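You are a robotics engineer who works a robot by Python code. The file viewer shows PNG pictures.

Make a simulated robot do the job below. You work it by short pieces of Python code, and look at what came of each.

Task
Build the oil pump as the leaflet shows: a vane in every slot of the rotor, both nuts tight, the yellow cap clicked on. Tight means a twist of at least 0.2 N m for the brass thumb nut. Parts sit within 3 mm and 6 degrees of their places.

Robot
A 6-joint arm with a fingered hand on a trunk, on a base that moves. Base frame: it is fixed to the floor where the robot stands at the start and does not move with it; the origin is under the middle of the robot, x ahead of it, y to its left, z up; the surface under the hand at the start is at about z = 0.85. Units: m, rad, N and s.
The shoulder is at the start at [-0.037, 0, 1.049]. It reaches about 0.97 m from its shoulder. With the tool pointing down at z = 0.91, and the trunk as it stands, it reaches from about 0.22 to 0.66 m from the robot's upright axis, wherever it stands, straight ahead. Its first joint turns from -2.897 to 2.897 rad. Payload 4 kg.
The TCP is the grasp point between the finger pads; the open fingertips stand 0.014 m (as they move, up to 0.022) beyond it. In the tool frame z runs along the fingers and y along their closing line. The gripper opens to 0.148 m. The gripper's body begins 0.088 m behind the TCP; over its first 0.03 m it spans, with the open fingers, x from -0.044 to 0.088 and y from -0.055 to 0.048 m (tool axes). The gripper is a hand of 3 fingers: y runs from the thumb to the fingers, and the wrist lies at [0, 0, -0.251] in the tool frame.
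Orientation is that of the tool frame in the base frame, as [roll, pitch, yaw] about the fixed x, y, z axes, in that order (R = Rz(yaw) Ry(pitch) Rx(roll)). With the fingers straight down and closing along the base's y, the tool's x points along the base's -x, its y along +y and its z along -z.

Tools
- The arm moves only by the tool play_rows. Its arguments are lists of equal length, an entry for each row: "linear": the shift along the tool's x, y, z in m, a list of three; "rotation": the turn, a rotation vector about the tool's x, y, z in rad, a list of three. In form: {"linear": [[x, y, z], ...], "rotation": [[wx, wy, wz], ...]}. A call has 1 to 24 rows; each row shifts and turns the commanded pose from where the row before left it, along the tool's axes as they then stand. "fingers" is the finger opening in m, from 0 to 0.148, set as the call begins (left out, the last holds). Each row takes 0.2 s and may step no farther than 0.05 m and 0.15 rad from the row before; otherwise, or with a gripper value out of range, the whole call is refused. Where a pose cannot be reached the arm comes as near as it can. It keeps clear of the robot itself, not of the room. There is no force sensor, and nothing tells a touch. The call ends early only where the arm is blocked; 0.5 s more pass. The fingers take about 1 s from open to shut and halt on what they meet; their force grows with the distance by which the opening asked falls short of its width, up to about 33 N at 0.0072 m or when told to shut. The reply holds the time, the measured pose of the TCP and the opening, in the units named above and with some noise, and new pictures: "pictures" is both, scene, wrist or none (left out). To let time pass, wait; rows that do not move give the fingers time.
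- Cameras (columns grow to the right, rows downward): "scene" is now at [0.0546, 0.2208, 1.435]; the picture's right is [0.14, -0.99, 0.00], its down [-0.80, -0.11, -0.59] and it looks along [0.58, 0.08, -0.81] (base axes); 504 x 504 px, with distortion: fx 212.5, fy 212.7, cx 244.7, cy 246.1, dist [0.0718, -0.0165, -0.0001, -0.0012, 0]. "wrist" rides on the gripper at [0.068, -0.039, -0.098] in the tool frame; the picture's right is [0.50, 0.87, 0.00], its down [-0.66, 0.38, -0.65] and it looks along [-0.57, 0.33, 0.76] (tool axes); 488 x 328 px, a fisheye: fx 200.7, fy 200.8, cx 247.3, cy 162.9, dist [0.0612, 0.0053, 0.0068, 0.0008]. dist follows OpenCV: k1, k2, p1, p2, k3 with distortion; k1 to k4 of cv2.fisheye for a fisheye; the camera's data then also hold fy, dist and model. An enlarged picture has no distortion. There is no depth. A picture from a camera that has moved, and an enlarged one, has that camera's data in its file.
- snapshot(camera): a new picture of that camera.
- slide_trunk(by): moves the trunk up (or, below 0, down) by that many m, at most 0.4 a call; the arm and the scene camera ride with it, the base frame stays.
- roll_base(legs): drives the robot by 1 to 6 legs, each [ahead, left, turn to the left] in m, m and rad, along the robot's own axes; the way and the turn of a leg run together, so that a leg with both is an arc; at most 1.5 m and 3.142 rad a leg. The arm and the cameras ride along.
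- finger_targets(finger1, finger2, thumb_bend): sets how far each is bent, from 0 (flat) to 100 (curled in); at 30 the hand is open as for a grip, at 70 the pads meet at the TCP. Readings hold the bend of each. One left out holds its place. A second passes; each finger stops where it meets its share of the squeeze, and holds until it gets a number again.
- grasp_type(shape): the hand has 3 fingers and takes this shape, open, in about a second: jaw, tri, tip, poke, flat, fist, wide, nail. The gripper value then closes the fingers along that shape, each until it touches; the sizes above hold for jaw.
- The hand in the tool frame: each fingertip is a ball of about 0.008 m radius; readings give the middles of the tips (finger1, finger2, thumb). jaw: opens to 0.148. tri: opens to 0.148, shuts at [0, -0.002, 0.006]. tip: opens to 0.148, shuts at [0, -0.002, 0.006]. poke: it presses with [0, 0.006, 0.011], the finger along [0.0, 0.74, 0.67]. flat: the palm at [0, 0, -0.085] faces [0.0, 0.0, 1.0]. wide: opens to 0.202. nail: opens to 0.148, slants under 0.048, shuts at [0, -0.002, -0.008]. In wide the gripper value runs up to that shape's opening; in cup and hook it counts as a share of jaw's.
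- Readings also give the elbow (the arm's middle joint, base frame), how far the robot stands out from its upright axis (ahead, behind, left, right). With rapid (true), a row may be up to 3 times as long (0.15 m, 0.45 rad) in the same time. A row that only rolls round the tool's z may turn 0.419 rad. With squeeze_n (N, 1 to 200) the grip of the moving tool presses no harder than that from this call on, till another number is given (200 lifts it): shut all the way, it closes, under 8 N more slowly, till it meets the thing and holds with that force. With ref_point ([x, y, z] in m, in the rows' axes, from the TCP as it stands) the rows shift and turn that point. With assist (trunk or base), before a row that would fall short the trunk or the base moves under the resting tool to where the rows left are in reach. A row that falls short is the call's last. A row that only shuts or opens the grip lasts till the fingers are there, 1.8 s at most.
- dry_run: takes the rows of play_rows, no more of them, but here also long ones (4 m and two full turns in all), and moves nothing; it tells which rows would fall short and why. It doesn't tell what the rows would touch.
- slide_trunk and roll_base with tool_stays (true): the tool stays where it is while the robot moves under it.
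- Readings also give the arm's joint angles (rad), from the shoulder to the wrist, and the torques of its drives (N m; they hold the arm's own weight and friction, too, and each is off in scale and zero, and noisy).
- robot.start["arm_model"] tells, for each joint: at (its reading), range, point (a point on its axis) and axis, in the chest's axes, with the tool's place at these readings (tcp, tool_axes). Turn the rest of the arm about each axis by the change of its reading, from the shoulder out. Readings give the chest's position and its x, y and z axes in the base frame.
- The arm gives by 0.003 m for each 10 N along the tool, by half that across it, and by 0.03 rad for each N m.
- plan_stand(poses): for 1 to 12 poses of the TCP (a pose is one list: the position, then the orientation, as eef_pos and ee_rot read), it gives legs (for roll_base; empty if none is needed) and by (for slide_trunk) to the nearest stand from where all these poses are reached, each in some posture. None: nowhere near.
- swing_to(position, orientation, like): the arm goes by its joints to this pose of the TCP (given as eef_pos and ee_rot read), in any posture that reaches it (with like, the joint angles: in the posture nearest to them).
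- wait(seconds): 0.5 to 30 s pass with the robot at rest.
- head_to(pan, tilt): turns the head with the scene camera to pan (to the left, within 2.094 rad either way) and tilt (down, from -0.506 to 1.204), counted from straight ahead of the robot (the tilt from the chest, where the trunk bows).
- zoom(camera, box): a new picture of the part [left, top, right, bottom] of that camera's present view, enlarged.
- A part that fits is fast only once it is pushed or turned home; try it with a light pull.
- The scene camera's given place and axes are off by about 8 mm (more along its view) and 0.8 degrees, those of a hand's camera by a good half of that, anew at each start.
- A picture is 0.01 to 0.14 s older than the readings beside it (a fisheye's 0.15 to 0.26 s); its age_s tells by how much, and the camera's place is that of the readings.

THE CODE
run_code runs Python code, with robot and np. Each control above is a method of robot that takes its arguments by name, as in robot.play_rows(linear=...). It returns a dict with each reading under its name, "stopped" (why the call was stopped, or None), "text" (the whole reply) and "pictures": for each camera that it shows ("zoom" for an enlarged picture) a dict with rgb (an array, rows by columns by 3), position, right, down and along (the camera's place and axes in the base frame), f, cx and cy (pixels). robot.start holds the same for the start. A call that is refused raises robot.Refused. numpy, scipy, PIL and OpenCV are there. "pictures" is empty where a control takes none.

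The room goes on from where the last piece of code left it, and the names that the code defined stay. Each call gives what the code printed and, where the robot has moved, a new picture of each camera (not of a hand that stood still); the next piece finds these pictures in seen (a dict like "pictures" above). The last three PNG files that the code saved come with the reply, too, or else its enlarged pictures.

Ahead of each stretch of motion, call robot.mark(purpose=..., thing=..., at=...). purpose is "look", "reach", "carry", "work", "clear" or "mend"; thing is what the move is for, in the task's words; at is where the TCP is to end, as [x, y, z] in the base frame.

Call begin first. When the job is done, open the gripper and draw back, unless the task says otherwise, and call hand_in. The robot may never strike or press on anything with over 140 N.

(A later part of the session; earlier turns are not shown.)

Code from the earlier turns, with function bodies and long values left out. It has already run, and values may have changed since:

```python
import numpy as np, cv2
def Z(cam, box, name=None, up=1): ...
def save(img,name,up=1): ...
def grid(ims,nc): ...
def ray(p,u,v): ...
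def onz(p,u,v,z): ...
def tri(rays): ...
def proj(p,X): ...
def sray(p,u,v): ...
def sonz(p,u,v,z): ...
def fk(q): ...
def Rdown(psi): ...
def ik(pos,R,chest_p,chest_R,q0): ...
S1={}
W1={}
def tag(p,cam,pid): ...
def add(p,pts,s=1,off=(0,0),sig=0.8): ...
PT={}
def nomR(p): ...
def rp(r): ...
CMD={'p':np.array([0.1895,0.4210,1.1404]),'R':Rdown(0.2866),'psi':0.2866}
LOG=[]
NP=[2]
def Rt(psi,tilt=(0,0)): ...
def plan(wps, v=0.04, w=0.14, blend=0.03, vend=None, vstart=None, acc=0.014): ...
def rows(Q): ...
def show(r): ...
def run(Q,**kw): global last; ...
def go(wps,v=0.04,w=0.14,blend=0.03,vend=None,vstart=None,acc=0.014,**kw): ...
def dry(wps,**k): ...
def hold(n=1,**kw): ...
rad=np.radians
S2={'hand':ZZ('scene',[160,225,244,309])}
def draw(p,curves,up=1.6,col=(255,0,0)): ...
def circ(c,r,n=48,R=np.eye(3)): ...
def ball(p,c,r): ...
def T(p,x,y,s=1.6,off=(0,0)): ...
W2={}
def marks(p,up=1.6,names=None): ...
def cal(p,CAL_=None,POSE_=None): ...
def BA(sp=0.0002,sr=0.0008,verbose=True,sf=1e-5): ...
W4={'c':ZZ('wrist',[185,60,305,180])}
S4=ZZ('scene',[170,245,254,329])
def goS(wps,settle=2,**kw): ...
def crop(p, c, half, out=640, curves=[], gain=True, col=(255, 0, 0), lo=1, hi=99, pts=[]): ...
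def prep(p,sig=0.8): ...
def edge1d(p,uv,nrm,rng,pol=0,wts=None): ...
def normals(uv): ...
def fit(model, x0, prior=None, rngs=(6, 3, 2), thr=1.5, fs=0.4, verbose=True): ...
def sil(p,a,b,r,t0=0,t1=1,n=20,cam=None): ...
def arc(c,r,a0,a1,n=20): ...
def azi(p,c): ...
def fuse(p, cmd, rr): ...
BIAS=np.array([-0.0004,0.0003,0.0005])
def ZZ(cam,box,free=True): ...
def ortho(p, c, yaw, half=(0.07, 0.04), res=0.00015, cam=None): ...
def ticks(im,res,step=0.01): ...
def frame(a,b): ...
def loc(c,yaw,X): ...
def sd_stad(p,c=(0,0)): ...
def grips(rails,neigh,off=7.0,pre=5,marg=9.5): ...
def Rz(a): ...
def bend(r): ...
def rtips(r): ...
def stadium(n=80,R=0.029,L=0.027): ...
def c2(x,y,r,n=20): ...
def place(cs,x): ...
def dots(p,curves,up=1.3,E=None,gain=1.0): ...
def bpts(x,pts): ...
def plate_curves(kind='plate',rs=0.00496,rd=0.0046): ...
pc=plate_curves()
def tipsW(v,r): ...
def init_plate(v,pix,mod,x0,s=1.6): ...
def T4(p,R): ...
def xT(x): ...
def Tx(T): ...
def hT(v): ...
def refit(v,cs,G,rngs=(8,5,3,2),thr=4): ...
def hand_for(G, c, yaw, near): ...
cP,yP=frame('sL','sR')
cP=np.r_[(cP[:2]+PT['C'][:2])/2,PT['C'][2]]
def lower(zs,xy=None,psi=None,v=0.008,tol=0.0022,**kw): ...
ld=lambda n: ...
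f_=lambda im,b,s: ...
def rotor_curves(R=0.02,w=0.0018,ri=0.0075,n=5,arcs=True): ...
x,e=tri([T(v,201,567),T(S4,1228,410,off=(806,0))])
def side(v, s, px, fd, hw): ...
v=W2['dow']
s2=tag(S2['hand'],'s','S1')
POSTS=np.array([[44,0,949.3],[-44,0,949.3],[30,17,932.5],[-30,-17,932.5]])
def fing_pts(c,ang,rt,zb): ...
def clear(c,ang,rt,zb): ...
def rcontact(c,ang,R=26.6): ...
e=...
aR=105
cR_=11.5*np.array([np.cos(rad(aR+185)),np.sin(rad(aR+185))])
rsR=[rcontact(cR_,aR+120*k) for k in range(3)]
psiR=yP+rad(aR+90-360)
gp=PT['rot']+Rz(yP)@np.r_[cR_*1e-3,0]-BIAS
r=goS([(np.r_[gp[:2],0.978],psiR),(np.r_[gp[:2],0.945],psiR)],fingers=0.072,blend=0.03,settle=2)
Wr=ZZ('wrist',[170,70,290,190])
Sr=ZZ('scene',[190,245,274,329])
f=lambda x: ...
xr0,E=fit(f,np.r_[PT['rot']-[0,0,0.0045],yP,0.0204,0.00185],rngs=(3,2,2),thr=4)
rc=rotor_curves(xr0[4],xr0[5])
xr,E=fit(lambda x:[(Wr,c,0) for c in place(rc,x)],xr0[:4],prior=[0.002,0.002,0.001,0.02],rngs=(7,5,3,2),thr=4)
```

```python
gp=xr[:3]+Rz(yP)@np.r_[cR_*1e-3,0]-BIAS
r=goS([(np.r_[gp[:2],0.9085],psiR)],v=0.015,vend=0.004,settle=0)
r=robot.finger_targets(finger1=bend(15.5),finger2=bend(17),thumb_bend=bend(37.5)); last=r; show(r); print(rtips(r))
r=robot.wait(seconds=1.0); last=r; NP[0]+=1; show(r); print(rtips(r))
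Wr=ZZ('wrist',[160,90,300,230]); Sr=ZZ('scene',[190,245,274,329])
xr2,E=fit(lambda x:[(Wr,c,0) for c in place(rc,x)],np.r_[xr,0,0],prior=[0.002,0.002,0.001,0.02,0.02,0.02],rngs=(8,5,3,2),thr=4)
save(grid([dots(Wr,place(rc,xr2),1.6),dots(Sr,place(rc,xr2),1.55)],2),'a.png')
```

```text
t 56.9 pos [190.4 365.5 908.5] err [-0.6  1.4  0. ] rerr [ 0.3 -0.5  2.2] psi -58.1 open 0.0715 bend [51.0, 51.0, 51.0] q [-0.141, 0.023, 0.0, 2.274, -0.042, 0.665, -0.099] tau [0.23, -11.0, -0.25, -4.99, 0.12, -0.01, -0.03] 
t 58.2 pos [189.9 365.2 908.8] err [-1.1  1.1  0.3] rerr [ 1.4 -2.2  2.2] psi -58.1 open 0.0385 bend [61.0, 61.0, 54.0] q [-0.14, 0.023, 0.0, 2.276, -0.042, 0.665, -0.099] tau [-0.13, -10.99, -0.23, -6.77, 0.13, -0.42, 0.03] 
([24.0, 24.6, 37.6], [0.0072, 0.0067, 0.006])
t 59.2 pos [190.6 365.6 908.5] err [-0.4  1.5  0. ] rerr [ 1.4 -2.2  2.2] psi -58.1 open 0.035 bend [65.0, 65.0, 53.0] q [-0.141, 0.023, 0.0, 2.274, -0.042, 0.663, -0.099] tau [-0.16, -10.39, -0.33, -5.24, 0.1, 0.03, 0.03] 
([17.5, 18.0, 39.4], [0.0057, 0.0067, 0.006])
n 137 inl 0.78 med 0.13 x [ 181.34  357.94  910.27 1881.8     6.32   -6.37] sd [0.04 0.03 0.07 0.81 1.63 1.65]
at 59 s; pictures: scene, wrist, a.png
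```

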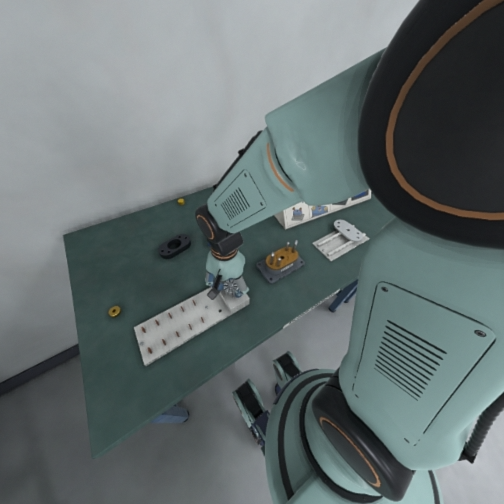

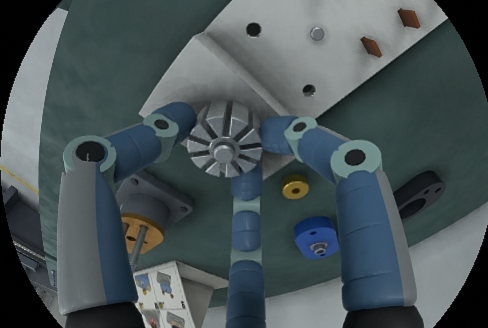

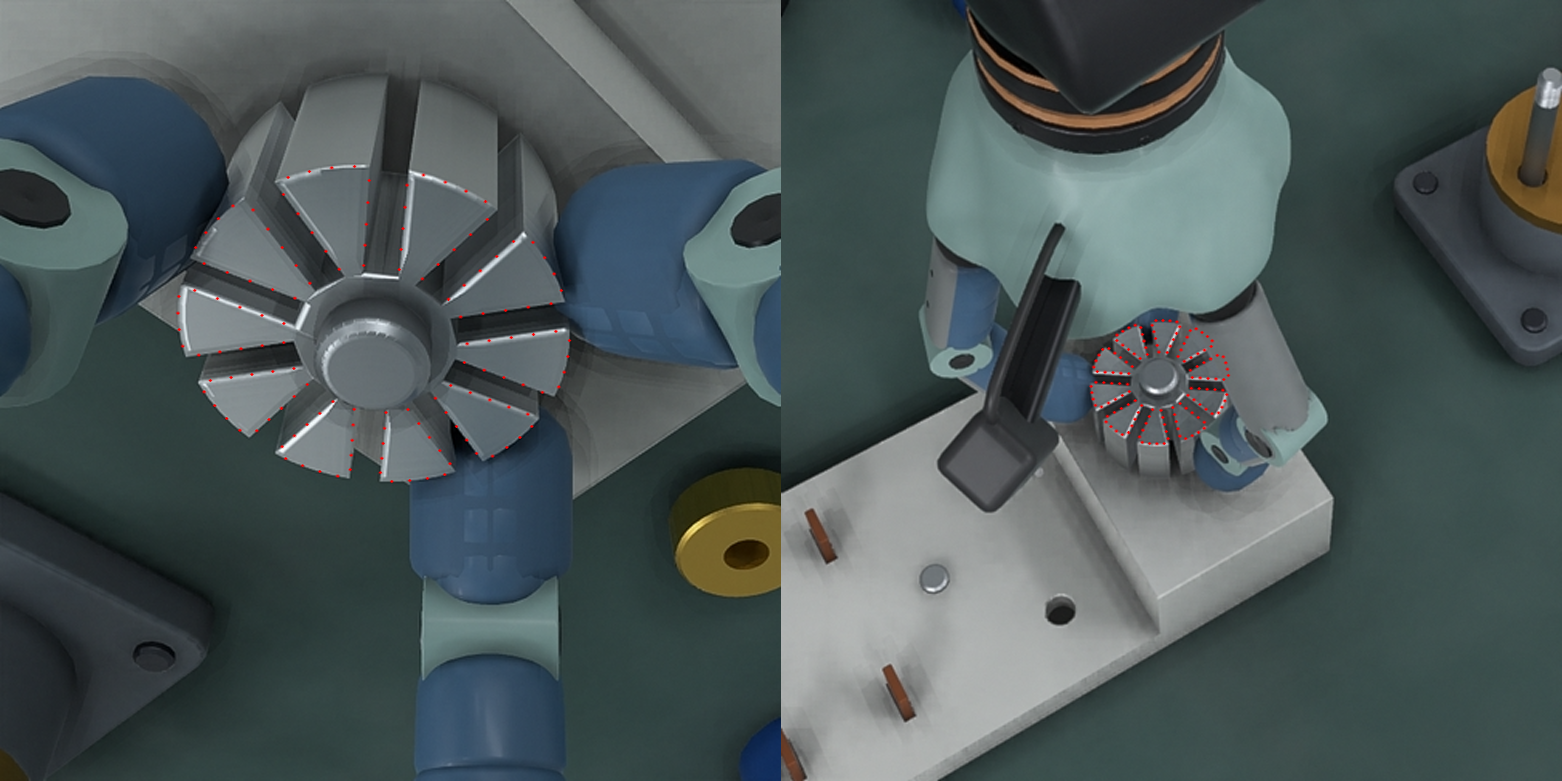

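```python
Gr=np.linalg.inv(hT(Wr))@xT(xr2)
def hand_for(G,c,yaw,near,sym=np.pi):
    x=Tx(T4(np.zeros(3),Rdown(0))@G); psi=yaw-x[3]; psi+=sym*np.round((near-psi)/sym)
    return np.array(c)-Rdown(psi)@G[:3,3],psi
tp_,ps=hand_for(Gr,cP+[0,0,0.0275],yP,psiR,np.pi/5)
robot.mark(purpose='carry',thing='rotor',at=tp_.tolist())
p0=CMD['p'].copy()
r=goS([(p0+[0,0,0.045],psiR)],v=0.012,vstart=0.004,vend=0.01,settle=1); print(rtips(r))
Wr=ZZ('wrist',[160,90,300,230]); Sr=ZZ('scene',[190,235,274,319])
x_,Gr,dm=refit(Wr,rc,Gr)
save(grid([dots(Wr,place(rc,x_),1.4),dots(Sr,place(rc,x_),1.35)],2),'a.png')
```

```text
t 60.5 pos [191.5 366.8 953.6] err [0.5 2.7 0.1] rerr [ 1.4 -2.2  2.2] psi -58.1 open 0.0351 bend [65.0, 65.0, 53.0] q [-0.147, -0.066, 0.0, 2.224, -0.037, 0.805, -0.101] tau [0.25, -9.82, -0.26, -6.31, 0.11, 0.02, -0.03] 
([17.5, 16.8, 39.4], [0.0059, 0.0061, 0.006])
n 138 inl 0.78 med 0.15 x [ 180.74  358.85  955.08 1892.75    1.87   -6.02] sd [0.04 0.04 0.07 0.84 1.73 1.66]
moved in hand mm [ 0.11  0.72 -0.09] mrad [ 1.9  4.1 10.2]
at 61 s; pictures: scene, wrist, a.png
```

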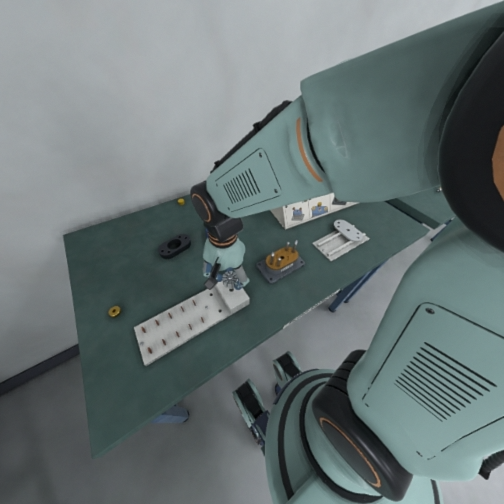

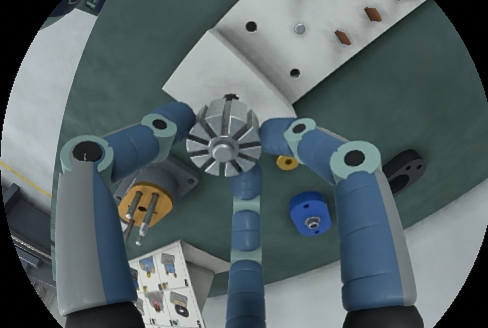

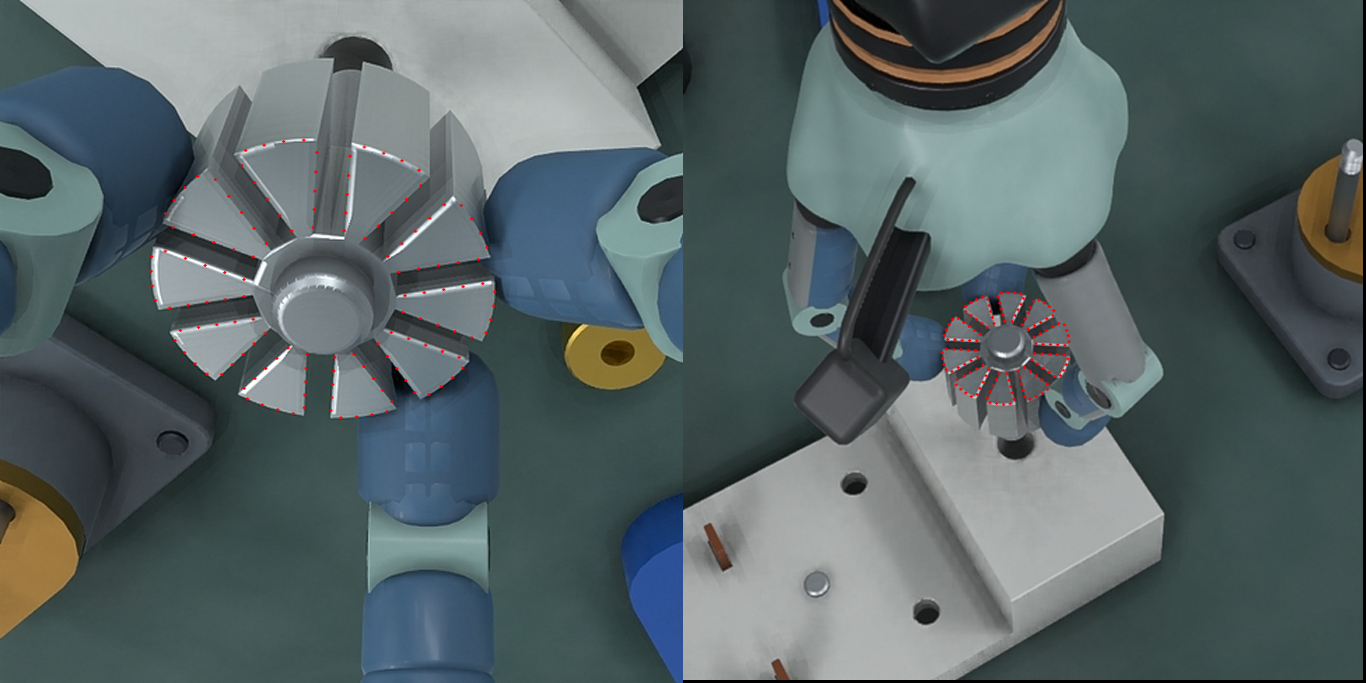

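```python
tp_,ps=hand_for(Gr,np.r_[cP[:2],0.950],yP,psiR,np.pi/5); tp_=tp_-BIAS; print(tp_,np.degrees(ps))
r=goS([(np.r_[p0[:2],1.01],psiR),(np.r_[tp_[:2],1.01],ps),(tp_,ps)],v=0.035,blend=[0.04,0.025]); print(rtips(r))
Wr=ZZ('wrist',[160,90,300,230]); Wa=ZZ('wrist',[150,0,340,170]); Sr=ZZ('scene',[240,205,324,289])
x_,Gr,dm=refit(Wr,rc,Gr)
xpl=np.r_[cP+[0,0,0.006],yP]
save(grid([dots(Wa,place(rc,x_)+place(pc,xpl),1.6),dots(Sr,place(rc,x_)+place(pc,xpl),1.55)],2),'a.png')
```

```text
[0.2565 0.1848 0.948 ] -59.65500037530932
t 63.0 pos [257.1 185.6 949.3] err [0.6 0.8 1.3] rerr [ 0.2 -0.4  2.6] psi -59.7 open 0.0356 bend [66.0, 65.0, 53.0] q [0.41, 0.04, 0.0, 2.114, 0.099, 0.826, -0.717] tau [0.66, -12.12, -0.33, -6.37, 0.02, 0.04, 0.06] 
([16.7, 16.8, 39.4], [0.0046, 0.0061, 0.006])
n 139 inl 0.81 med 0.16 x [ 245.91  178.67  950.76 1870.22   -0.77   -8.96] sd [0.04 0.04 0.07 0.78 1.68 1.72]
moved in hand mm [ 0.08  0.24 -0.14] mrad [-3.3  3.   3.8]
at 63 s; pictures: scene, wrist, a.png
```

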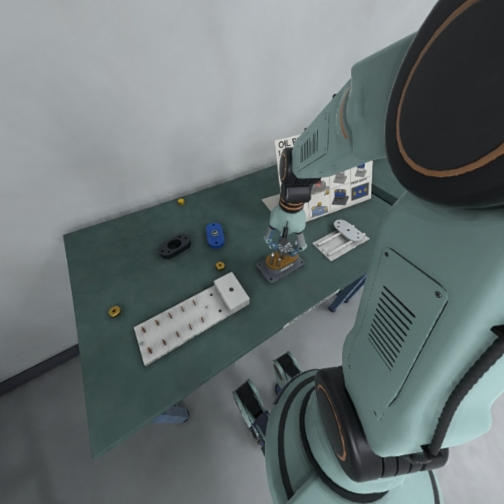

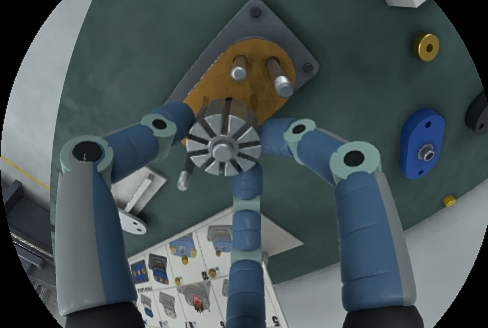

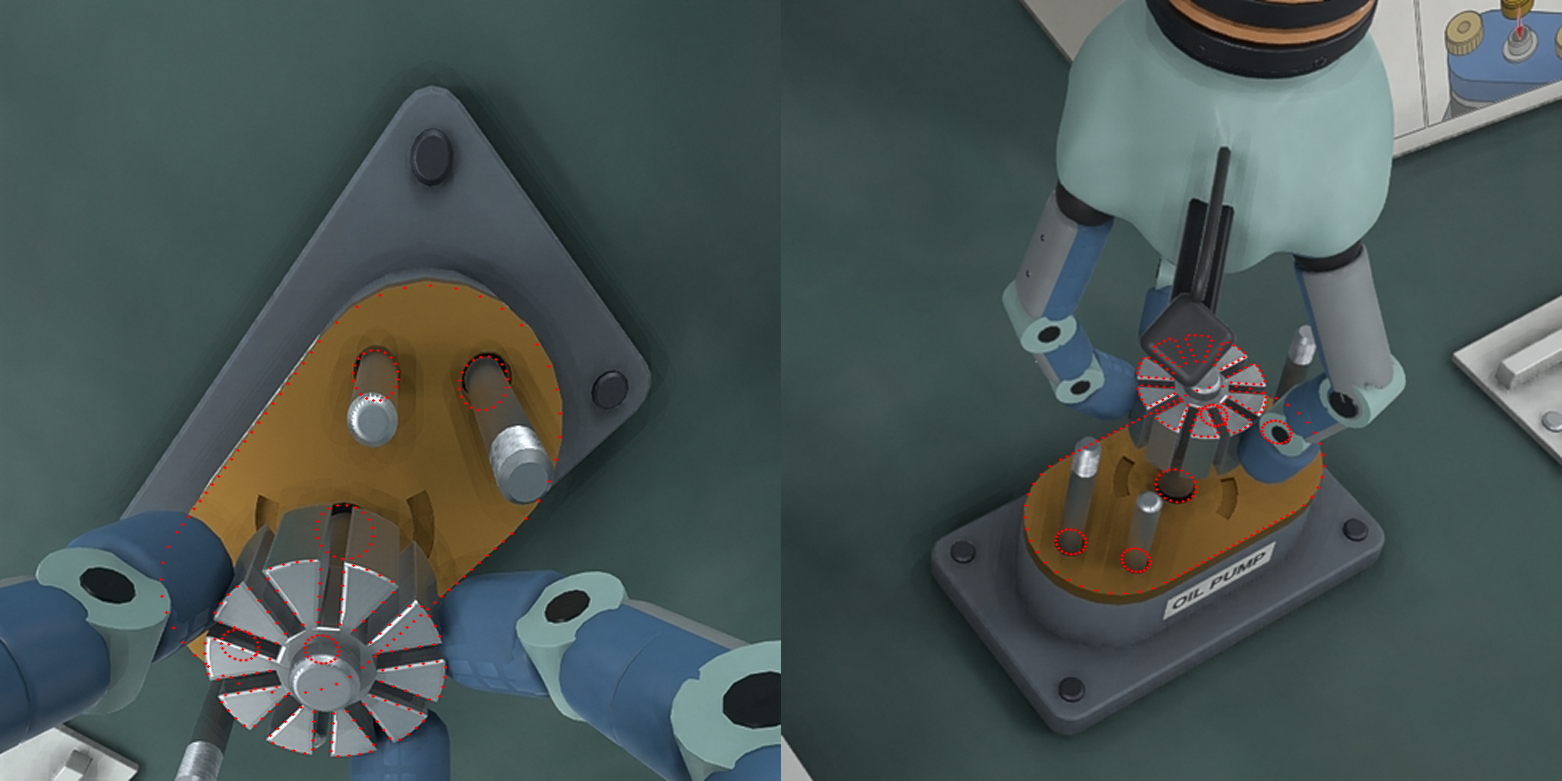

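```python
xpw,E=fit(lambda x:[(Wa,c,0) for c in place(pc[:1],x)],xpl,prior=[0.002,0.002,0.0003,0.004],rngs=(5,3,2),thr=4)
xps,E=fit(lambda x:[(Sr,c,0) for c in place(pc[:1],x)],xpl,prior=[0.002,0.002,0.0003,0.004],rngs=(3,2),thr=4)
xrs,E=fit(lambda x:[(Sr,c,0) for c in place(rc,x)],x_,prior=[0.002,0.002,0.0003,0.004,0.002,0.002],rngs=(3,2),thr=4)
end=(xT(x_)@np.array([0,0,-0.05,1]))[:3]; print('shaft end vs hole wrist',(end-xpw[:3])*1e3,'scene',((xT(xrs)@np.array([0,0,-0.05,1]))[:3]-xps[:3])*1e3)
top=(xT(xrs)@np.array([0,0,-0.022,1]))[:3];end=(xT(xrs)@np.array([0,0,-0.05,1]))[:3]
save(grid([crop(Sr,xpl[:3],35,curves=sil(Sr,end,top,0.006,0,0.3,4)+[circ(end,0.006,16)])[0],crop(Wa,xpl[:3],45,curves=[circ(end,0.006,16)])[0]],2),'a.png')
```

```text
n 50 inl 0.54 med 0.47 x [ 244.52  178.89  897.14 1861.4 ] sd [0.04 0.06 0.18 2.04]
n 62 inl 0.95 med 0.1 x [ 245.16  178.88  896.28 1864.47] sd [0.16 0.11 0.27 1.75]
n 112 inl 0.89 med 0.26 x [ 245.24  178.8   950.75 1871.45   -1.11   -9.01] sd [0.2  0.14 0.29 2.19 1.85 1.88]
shaft end vs hole wrist [ 1.8395 -0.2652  3.6291] scene [ 0.5258 -0.1421  4.4682]
at 63 s; pictures: a.png
```

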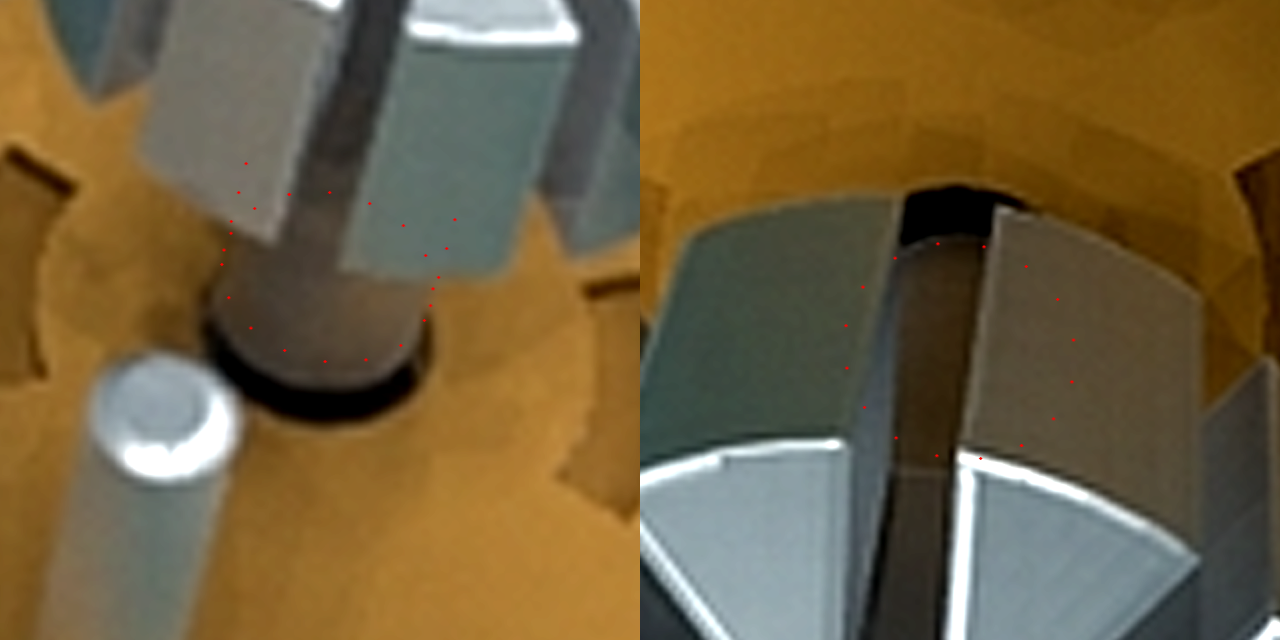

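```python
xy=CMD['p'][:2]+[-0.0006,0]; ps=CMD['psi']-0.005
run(np.array([np.r_[xy,0.9475,ps,0,0]]))
ok=lower([0.934],v=0.005)
Wr=ZZ('wrist',[160,90,300,230]); x_,Gr,dm=refit(Wr,rc,Gr)
if ok and dm<0.0015:
    ok=lower([0.9165],v=0.006); hold(1)
    Wr=ZZ('wrist',[160,90,300,230]); x_,Gr,dm=refit(Wr,rc,Gr)
Wa=ZZ('wrist',[130,20,360,250]); Sr=ZZ('scene',[240,205,324,289])
save(grid([dots(Wa,place(rc,x_),1.4),dots(Sr,place(rc,x_),1.35)],2),'a.png')
```

```text
t 63.4 pos [256.6 185.8 948.3] err [0.7 1.  0.8] rerr [-1.4 -1.5  0.6] psi -59.9 open 0.0356 bend [66.0, 65.0, 53.0] q [0.41, 0.04, 0.0, 2.115, 0.099, 0.822, -0.712] tau [1.18, -11.48, -0.34, -6.39, 0.15, 0.01, -0.05] 
t 64.5 pos [254.8 185.5 934.2] err [-1.1  0.7  0.2] rerr [ 2.7 -2.6 -0.4] psi -59.9 open 0.0356 bend [66.0, 65.0, 53.0] q [0.408, 0.063, 0.0, 2.136, 0.103, 0.78, -0.712] tau [0.53, -12.22, -0.33, -5.85, 0.05, 0.17, 0.05] 
n 138 inl 0.81 med 0.17 x [ 244.61  178.78  935.57 1864.02   -1.32  -11.41] sd [0.05 0.04 0.08 0.79 1.68 1.8 ]
moved in hand mm [0.02 0.02 0.  ] mrad [-1.1  2.1  0.2]
t 65.3 pos [256.8 184.9 917.4] err [0.9 0.1 0.9] rerr [ 2.5 -0.4 -0.4] psi -59.9 open 0.0356 bend [66.0, 65.0, 53.0] q [0.405, 0.096, 0.0, 2.152, 0.106, 0.733, -0.716] tau [0.77, -12.66, -0.2, -5.76, 0.14, 0.31, 0.0] 
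t 65.6 pos [256.7 185.  917.7] err [0.8 0.2 1.2] rerr [ 1.7 -0.9 -0.4] psi -59.9 open 0.0356 bend [66.0, 65.0, 53.0] q [0.405, 0.094, 0.0, 2.152, 0.106, 0.733, -0.716] tau [0.91, -12.76, -0.36, -5.65, 0.13, 0.15, 0.02] 
n 138 inl 0.83 med 0.15 x [ 245.49  178.71  918.66 1864.09   -9.    -18.43] sd [0.04 0.04 0.08 0.79 1.68 1.76]
moved in hand mm [-0.03 -0.03 -0.06] mrad [-5.4  9.   0.4]
at 66 s; pictures: scene, wrist, a.png
```

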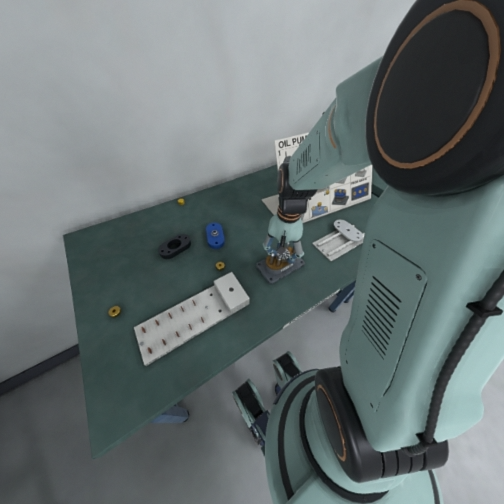

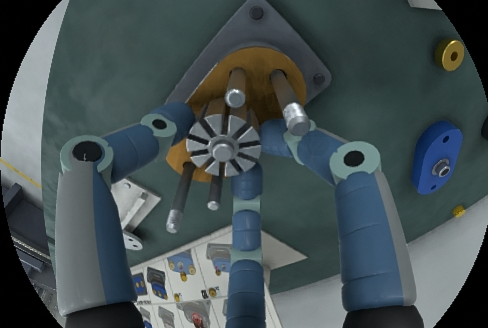

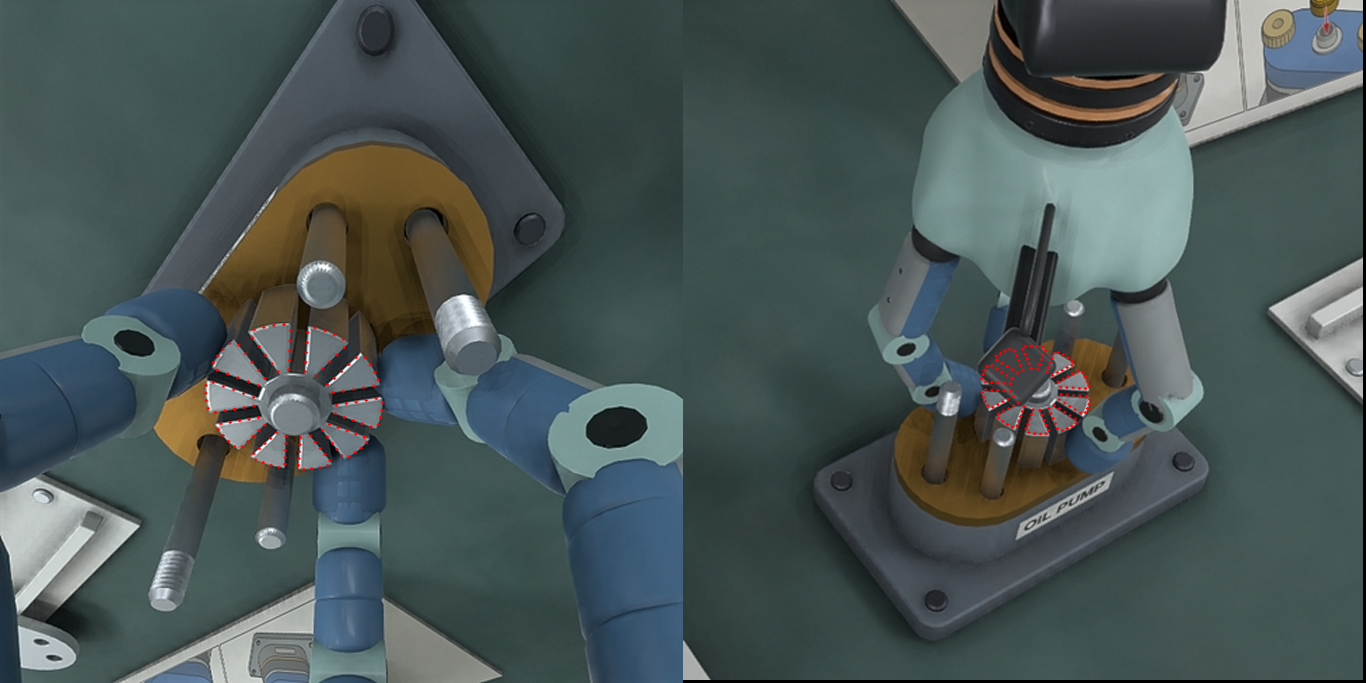

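```python
p0=CMD['p'].copy()
run(np.array([np.r_[p0[:2],0.9155,CMD['psi'],0,0]]))
robot.mark(purpose='clear',thing='rotor',at=[p0[0],p0[1],0.975])
r=robot.finger_targets(finger1=bend(22.5),finger2=bend(23),thumb_bend=bend(45)); last=r; show(r); print(rtips(r))
r=goS([(np.r_[p0[:2],0.975],CMD['psi'])],settle=0,vstart=0.005,vend=0.025,v=0.025); print(rtips(r))
cRg,yRg=frame('r1','r4'); psiG=yRg+rad(90+90-360)
gp=cRg+Rz(yRg)@np.array([0,0.005,0])-BIAS
robot.mark(purpose='reach',thing='cam ring',at=[gp[0],gp[1],0.8695])
r=goS([(np.r_[gp[:2],0.98],psiG),(np.r_[gp[:2],0.91],psiG)],fingers=0.12,blend=0.06,settle=2,vstart=0.02); print(rtips(r))
Wg=ZZ('wrist',[160,40,340,220]); Sr=ZZ('scene',[250,222,314,286])
gc_=plate_curves('ring')
xg_,E=fit(lambda x:[(Wg,c,0) for c in place(gc_,x)],np.r_[cRg,yRg],prior=[0.003,0.003,0.002,0.03],rngs=(8,5,3,2),thr=1.5)
xrs,E=fit(lambda x:[(Sr,c,0) for c in place(rc,x)],np.r_[cP[:2],0.9178,yP],prior=[0.0004,0.0004,0.002,0.1],rngs=(4,3,2),thr=4)
save(grid([dots(Wg,place(gc_,xg_),1.5,gain=1.8),dots(Sr,place(rc,xrs),1.45)],2),'a.png')
```

```text
t 66.3 pos [255.8 184.7 916.5] err [-0.1 -0.1  1. ] rerr [ 1.7 -0.9 -0.4] psi -59.9 open 0.0334 bend [67.0, 66.0, 53.0] q [0.403, 0.098, 0.0, 2.152, 0.106, 0.73, -0.716] tau [0.68, -11.26, -0.25, -5.26, 0.02, 0.4, 0.05] 
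t 67.2 pos [255.5 184.7 916.5] err [-0.4 -0.1  1. ] rerr [ 1.7 -0.9 -0.4] psi -59.9 open 0.0453 bend [62.0, 61.0, 50.0] q [0.403, 0.098, 0.0, 2.152, 0.106, 0.73, -0.716] tau [0.94, -11.76, -0.17, -5.7, 0.07, 0.08, 0.0] 
([23.2, 24.1, 45.3], [0.0055, 0.0057, 0.0057])
t 68.3 pos [254.2 185.8 975.5] err [-1.7  1.   0.5] rerr [ 2.7 -2.6 -0.4] psi -59.9 open 0.0453 bend [62.0, 61.0, 50.0] q [0.415, -0.005, 0.0, 2.084, 0.093, 0.899, -0.705] tau [0.89, -10.29, -0.21, -6.28, 0.11, 0.0, 0.01] 
([23.2, 24.1, 45.3], [0.0055, 0.0057, 0.0057])
t 71.1 pos [399.  502.9 909.2] err [-0.1 -0.2 -0.8] rerr [-1.6  3.2 -2.6] psi -63.4 open 0.117 bend [38.0, 38.0, 39.0] q [-0.211, 0.581, 0.0, 1.319, -0.042, 1.068, 0.051] tau [-0.64, -20.67, -0.22, -6.73, 0.1, 0.04, 0.05] 
([68.5, 66.8, 67.5], [0.0063, 0.0058, 0.0057])
n 179 inl 0.74 med 0.34 x [ 403.05  504.38  872.31 2028.93] sd [0.03 0.02 0.06 0.68]
code22:52: RuntimeWarning: Mean of empty slice.
  if verbose: print('n',len(r),'inl',round((np.abs(r)<0.6).mean(),2),'med',round(np.median(np.abs(r)),2),'x',(x*1e3).round(2),'sd',(sd*1e3).round(2))
numpy/_core/_methods.py:144: RuntimeWarning: invalid value encountered in scalar divide
  ret = ret.dtype.type(ret / rcount)
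numpy/_core/fromnumeric.py:3860: RuntimeWarning: Mean of empty slice.
  return _methods._mean(a, axis=axis, dtype=dtype,
n 0 inl nan med nan x [ 245.7   178.44  917.8  1865.04] sd [  0.4   0.4   2.  100. ]
at 71 s; pictures: scene, wrist, a.png
```

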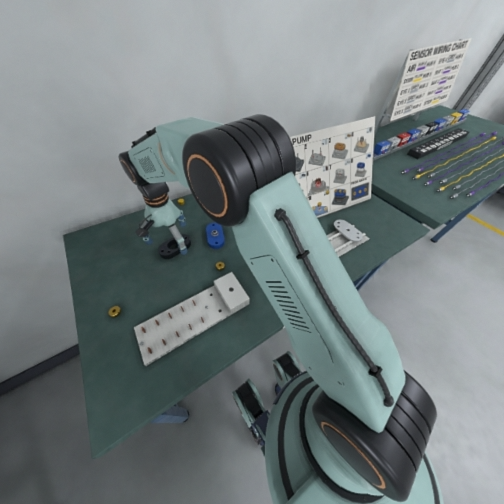

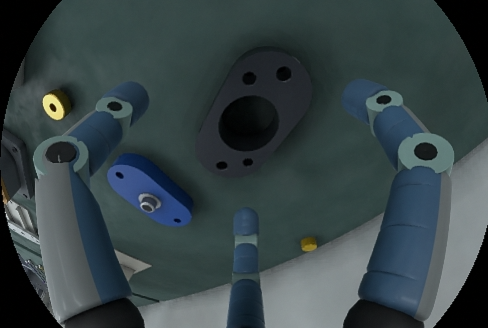

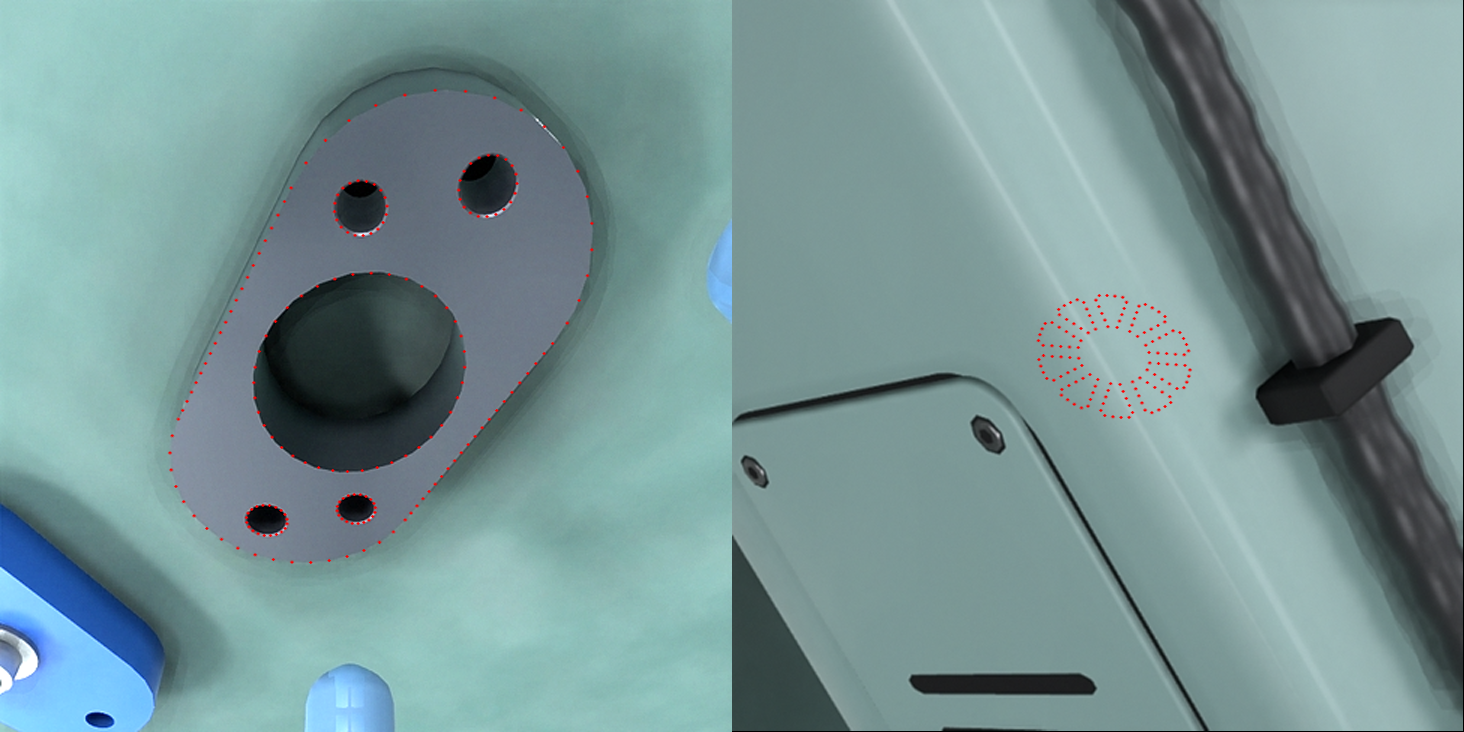

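```python
Wcap1=ZZ('wrist',[270,205,350,285]); Wcov1=ZZ('wrist',[90,130,210,250])
psiG=xg_[3]+rad(90+90-360)
gp=xg_[:3]+Rz(xg_[3])@np.array([0,0.005,0])-BIAS
r=goS([(np.r_[gp[:2],0.89],psiG),(np.r_[gp[:2],0.869],psiG)],v=0.015,vend=0.005,settle=0,blend=0.01)
r=robot.finger_targets(finger1=bend(56.5),finger2=bend(56.5),thumb_bend=bend(29.5)); last=r; show(r); print(rtips(r))
for i in range(3):
    r=robot.wait(seconds=0.6); last=r; print(rtips(r))
    if i and np.allclose(rtips(r)[0],prev,atol=0.3): break
    prev=rtips(r)[0]
NP[0]+=1
Wg=ZZ('wrist',[150,50,370,270])
x_,E=fit(lambda x:[(Wg,c,0) for c in place(gc_,x)],np.r_[xg_,0,0],prior=[0.004,0.004,0.002,0.05,0.02,0.02],rngs=(16,12,8,5,3,2),thr=1.5)
save(grid([dots(Wg,place(gc_,x_),1.5,gain=1.8),dots(Wcap1,[],1.5)],2),'a.png')
```

```text
t 72.2 pos [399.5 502.8 868.6] err [ 0.5  0.9 -0.4] rerr [-1.6  3.2  4.1] psi -63.8 open 0.117 bend [38.0, 38.0, 39.0] q [-0.206, 0.63, 0.0, 1.356, -0.044, 0.983, 0.051] tau [-0.76, -20.6, -0.26, -6.57, 0.13, -0.02, 0.05] 
t 73.4 pos [400.  503.2 868.2] err [ 1.   1.3 -0.8] rerr [-1.6  3.2  4.1] psi -63.8 open 0.0647 bend [43.0, 43.0, 57.0] q [-0.208, 0.63, 0.0, 1.354, -0.044, 0.983, 0.051] tau [-0.5, -20.91, -0.23, -6.5, 0.07, 0.51, 0.01] 
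([58.8, 58.5, 31.6], [0.0049, 0.005, 0.0058])
([59.0, 59.0, 30.5], [0.0063, 0.0063, 0.0065])
([59.0, 58.3, 30.5], [0.0063, 0.006, 0.0065])
([59.0, 58.3, 30.5], [0.0063, 0.006, 0.0065])
n 196 inl 0.74 med 0.25 x [ 402.96  504.6   872.6  2033.36    1.09   -6.77] sd [0.03 0.03 0.06 0.84 1.03 1.84]
at 75 s; pictures: scene, wrist, a.png
```

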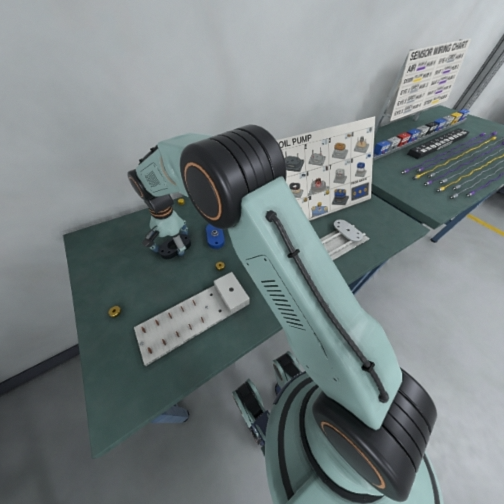

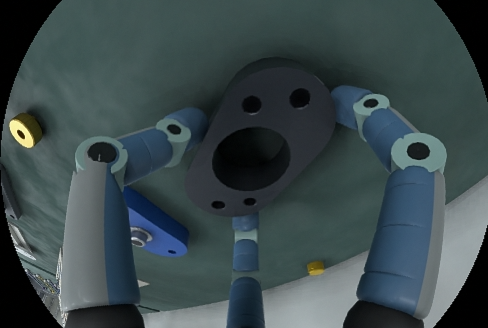

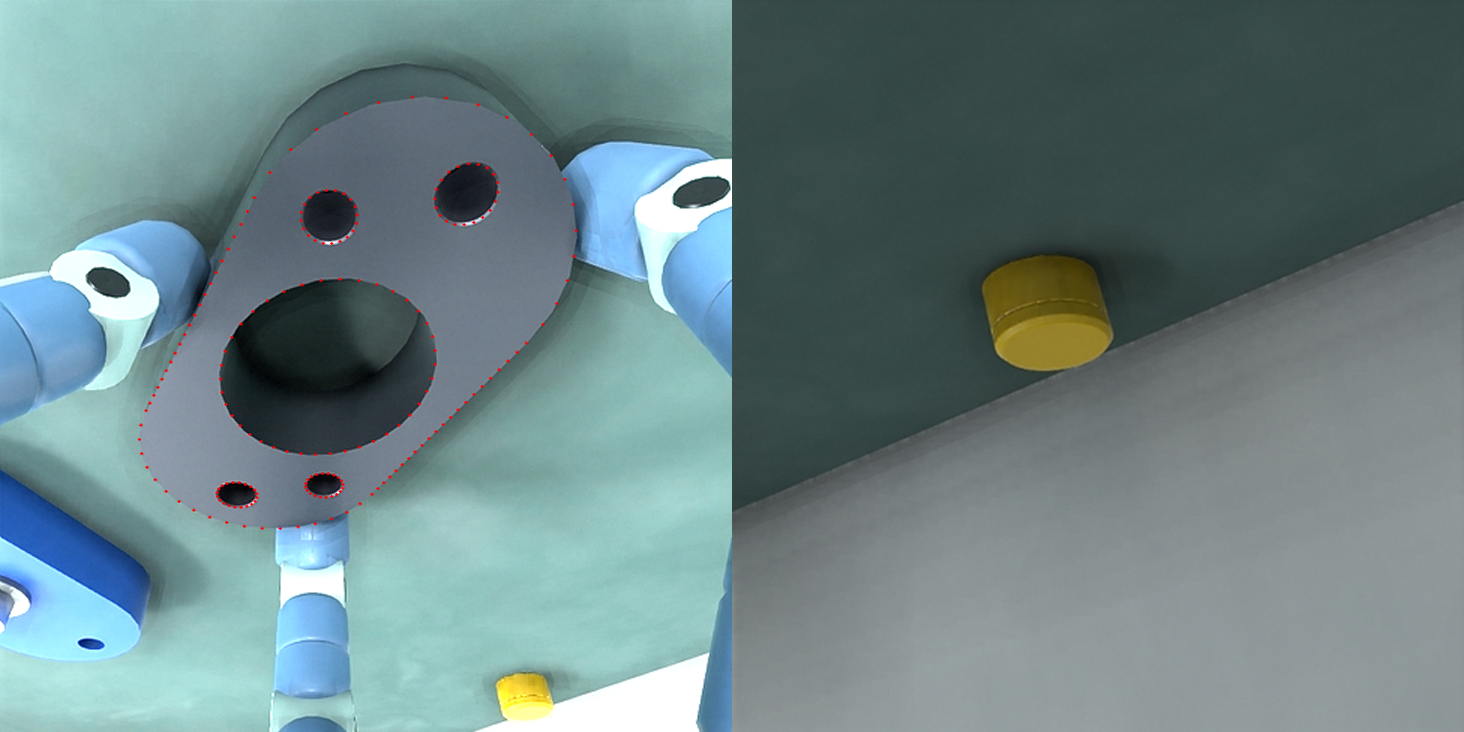

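```python
Gg=np.linalg.inv(hT(Wg))@xT(x_); p0=CMD['p'].copy()
tp_,ps=hand_for(Gg,np.r_[cP[:2],0.9183],yP,rad(-70))
robot.mark(purpose='carry',thing='cam ring',at=tp_.tolist())
r=goS([(p0+[0,0,0.015],psiG)],v=0.01,vstart=0.004,settle=1); print(rtips(r))
Wg=ZZ('wrist',[150,50,370,270]); x_,Gg,dm=refit(Wg,gc_,Gg,thr=1.5)
if dm<0.002:
    tp_,ps=hand_for(Gg,np.r_[cP[:2],0.977],yP,rad(-70)); tp_=tp_-BIAS
    r=goS([(np.r_[p0[:2],0.995],psiG),(np.r_[tp_[:2],0.995],ps),(tp_,ps)],v=0.035,blend=[0.08,0.02]); print(rtips(r))
    Wg=ZZ('wrist',[150,50,370,270]); x_,Gg,dm=refit(Wg,gc_,Gg,thr=1.5)
Wa=ZZ('wrist',[170,0,350,150]); Sr=ZZ('scene',[240,200,324,284])
save(grid([dots(Wa,place(gc_,x_)+place(pc[:1],xpl),1.5,gain=1.5),dots(Sr,place(gc_,x_)+place(pc[:1],xpl),1.45,gain=1.5)],2),'a.png')
```

```text
t 76.2 pos [398.6 503.3 883.9] err [-0.4  1.4 -0.1] rerr [-1.6  3.2  4.1] psi -63.8 open 0.061 bend [43.0, 44.0, 58.0] q [-0.208, 0.607, 0.0, 1.346, -0.042, 1.014, 0.051] tau [-0.55, -20.56, -0.28, -7.33, 0.09, 0.13, 0.05] 
([57.1, 56.8, 28.2], [0.0066, 0.0064, 0.0059])
n 51 inl 0.59 med 0.43 x [ 400.97  504.87  889.69 2032.81   67.82  -46.78] sd [0.05 0.05 0.11 1.28 2.88 4.2 ]
moved in hand mm [0.87 1.73 2.07] mrad [-67.3 -41.1  -0.9]
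at 76 s; pictures: scene, wrist, a.png
```

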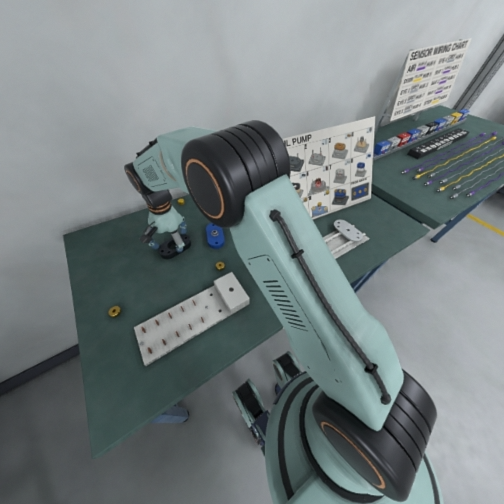

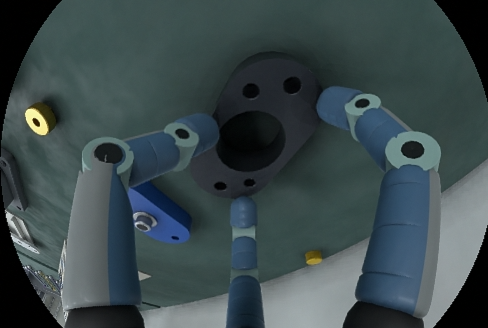

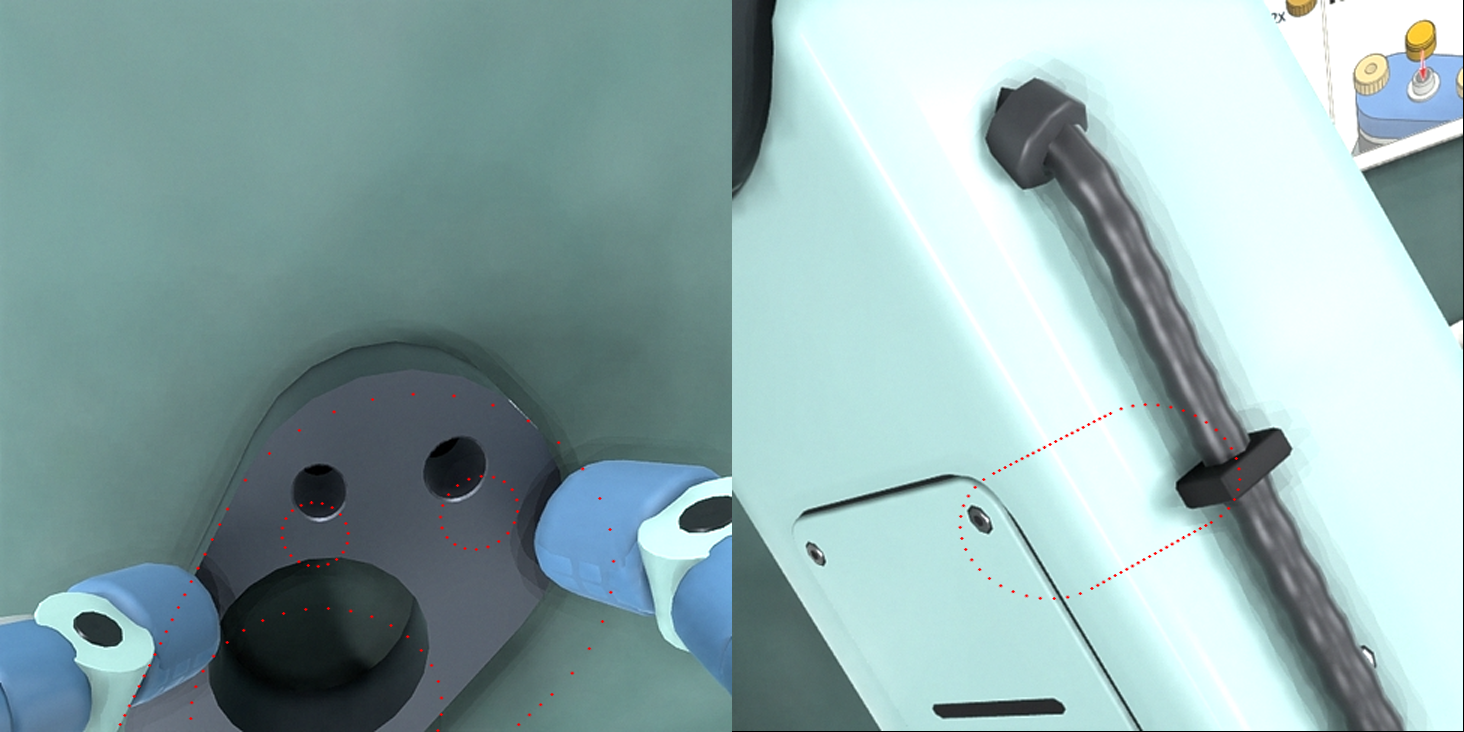

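```python
robot.mark(purpose='mend',thing='cam ring',at=[p0[0],p0[1],0.868])
r=robot.finger_targets(finger1=bend(66),finger2=bend(66),thumb_bend=bend(36)); last=r; show(r); print(rtips(r)); NP[0]+=1
Wg=ZZ('wrist',[150,30,370,250])
x_,E=fit(lambda x:[(Wg,c,0) for c in place(gc_,x)],xg_,prior=[0.004,0.004,0.002,0.05],rngs=(12,8,5,3,2),thr=1.5)
save(dots(Wg,place(gc_,x_),1.4,gain=1.8),'a.png')
```

```text
t 77.1 pos [399.2 503.4 883.5] err [ 0.2  1.5 -0.5] rerr [-1.6  3.2  4.1] psi -63.8 open 0.0767 bend [38.0, 38.0, 54.0] q [-0.208, 0.609, 0.0, 1.346, -0.042, 1.014, 0.051] tau [-0.5, -20.54, -0.13, -6.87, 0.1, 0.05, 0.03] 
([66.5, 67.1, 36.5], [0.0062, 0.006, 0.0054])
n 194 inl 0.76 med 0.29 x [ 403.36  504.88  872.11 2033.59] sd [0.03 0.03 0.05 0.75]
at 77 s; pictures: scene, wrist, a.png
```

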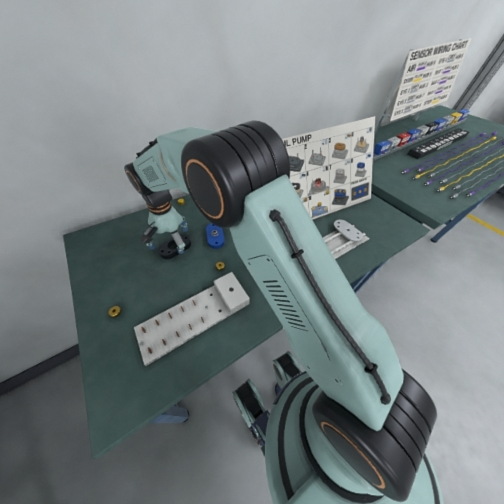

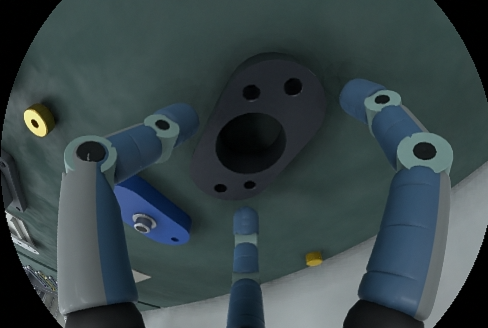

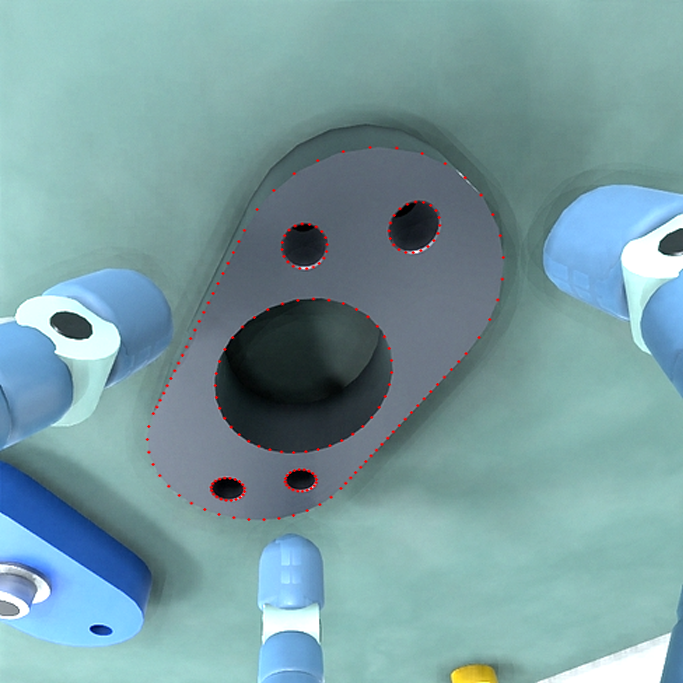

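```python
def settle_f(n=4):
    global last
    prev=None
    for i in range(n):
        r=robot.wait(seconds=0.5); last=r; print(rtips(r))
        if prev is not None and np.allclose(rtips(r)[0],prev,atol=0.3): break
        prev=rtips(r)[0]
    NP[0]+=1; return r
r=goS([(np.r_[p0[:2],0.868],psiG)],v=0.01,vend=0.005,settle=0,squeeze_n=33)
r=robot.finger_targets(finger1=bend(50),finger2=bend(50),thumb_bend=bend(25)); last=r; show(r); print(rtips(r))
r=settle_f()
Wg=ZZ('wrist',[150,50,370,270])
x_,E=fit(lambda x:[(Wg,c,0) for c in place(gc_,x)],np.r_[x_[:4],0,0],prior=[0.004,0.004,0.002,0.05,0.02,0.02],rngs=(20,16,12,8,5,3,2),thr=1.5)
save(dots(Wg,place(gc_,x_),1.4,gain=1.8),'a.png')
```

```text
t 77.9 pos [397.4 502.3 868.1] err [-1.6  0.4  0.1] rerr [-1.6  3.2  4.1] psi -63.8 open 0.0766 bend [38.0, 38.0, 54.0] q [-0.208, 0.628, 0.0, 1.363, -0.044, 0.979, 0.052] tau [-0.49, -21.06, -0.2, -6.37, 0.14, 0.01, 0.0] 
t 79.1 pos [396.4 502.1 867.9] err [-2.6  0.2 -0.1] rerr [-2.9  5.9  4.1] psi -63.8 open 0.0629 bend [42.0, 42.0, 60.0] q [-0.208, 0.628, 0.0, 1.361, -0.044, 0.983, 0.052] tau [-0.5, -21.84, -0.25, -7.6, 0.12, -0.5, -0.01] 
([59.5, 59.3, 29.0], [0.006, 0.006, 0.0069])
([58.5, 59.3, 29.0], [0.0059, 0.006, 0.0069])
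([58.5, 59.3, 29.0], [0.0059, 0.006, 0.0069])
n 194 inl 0.75 med 0.27 x [ 404.2   505.4   872.54 2032.4     1.76   -5.91] sd [0.04 0.03 0.06 0.88 1.01 1.86]
at 80 s; pictures: scene, wrist, a.png
```

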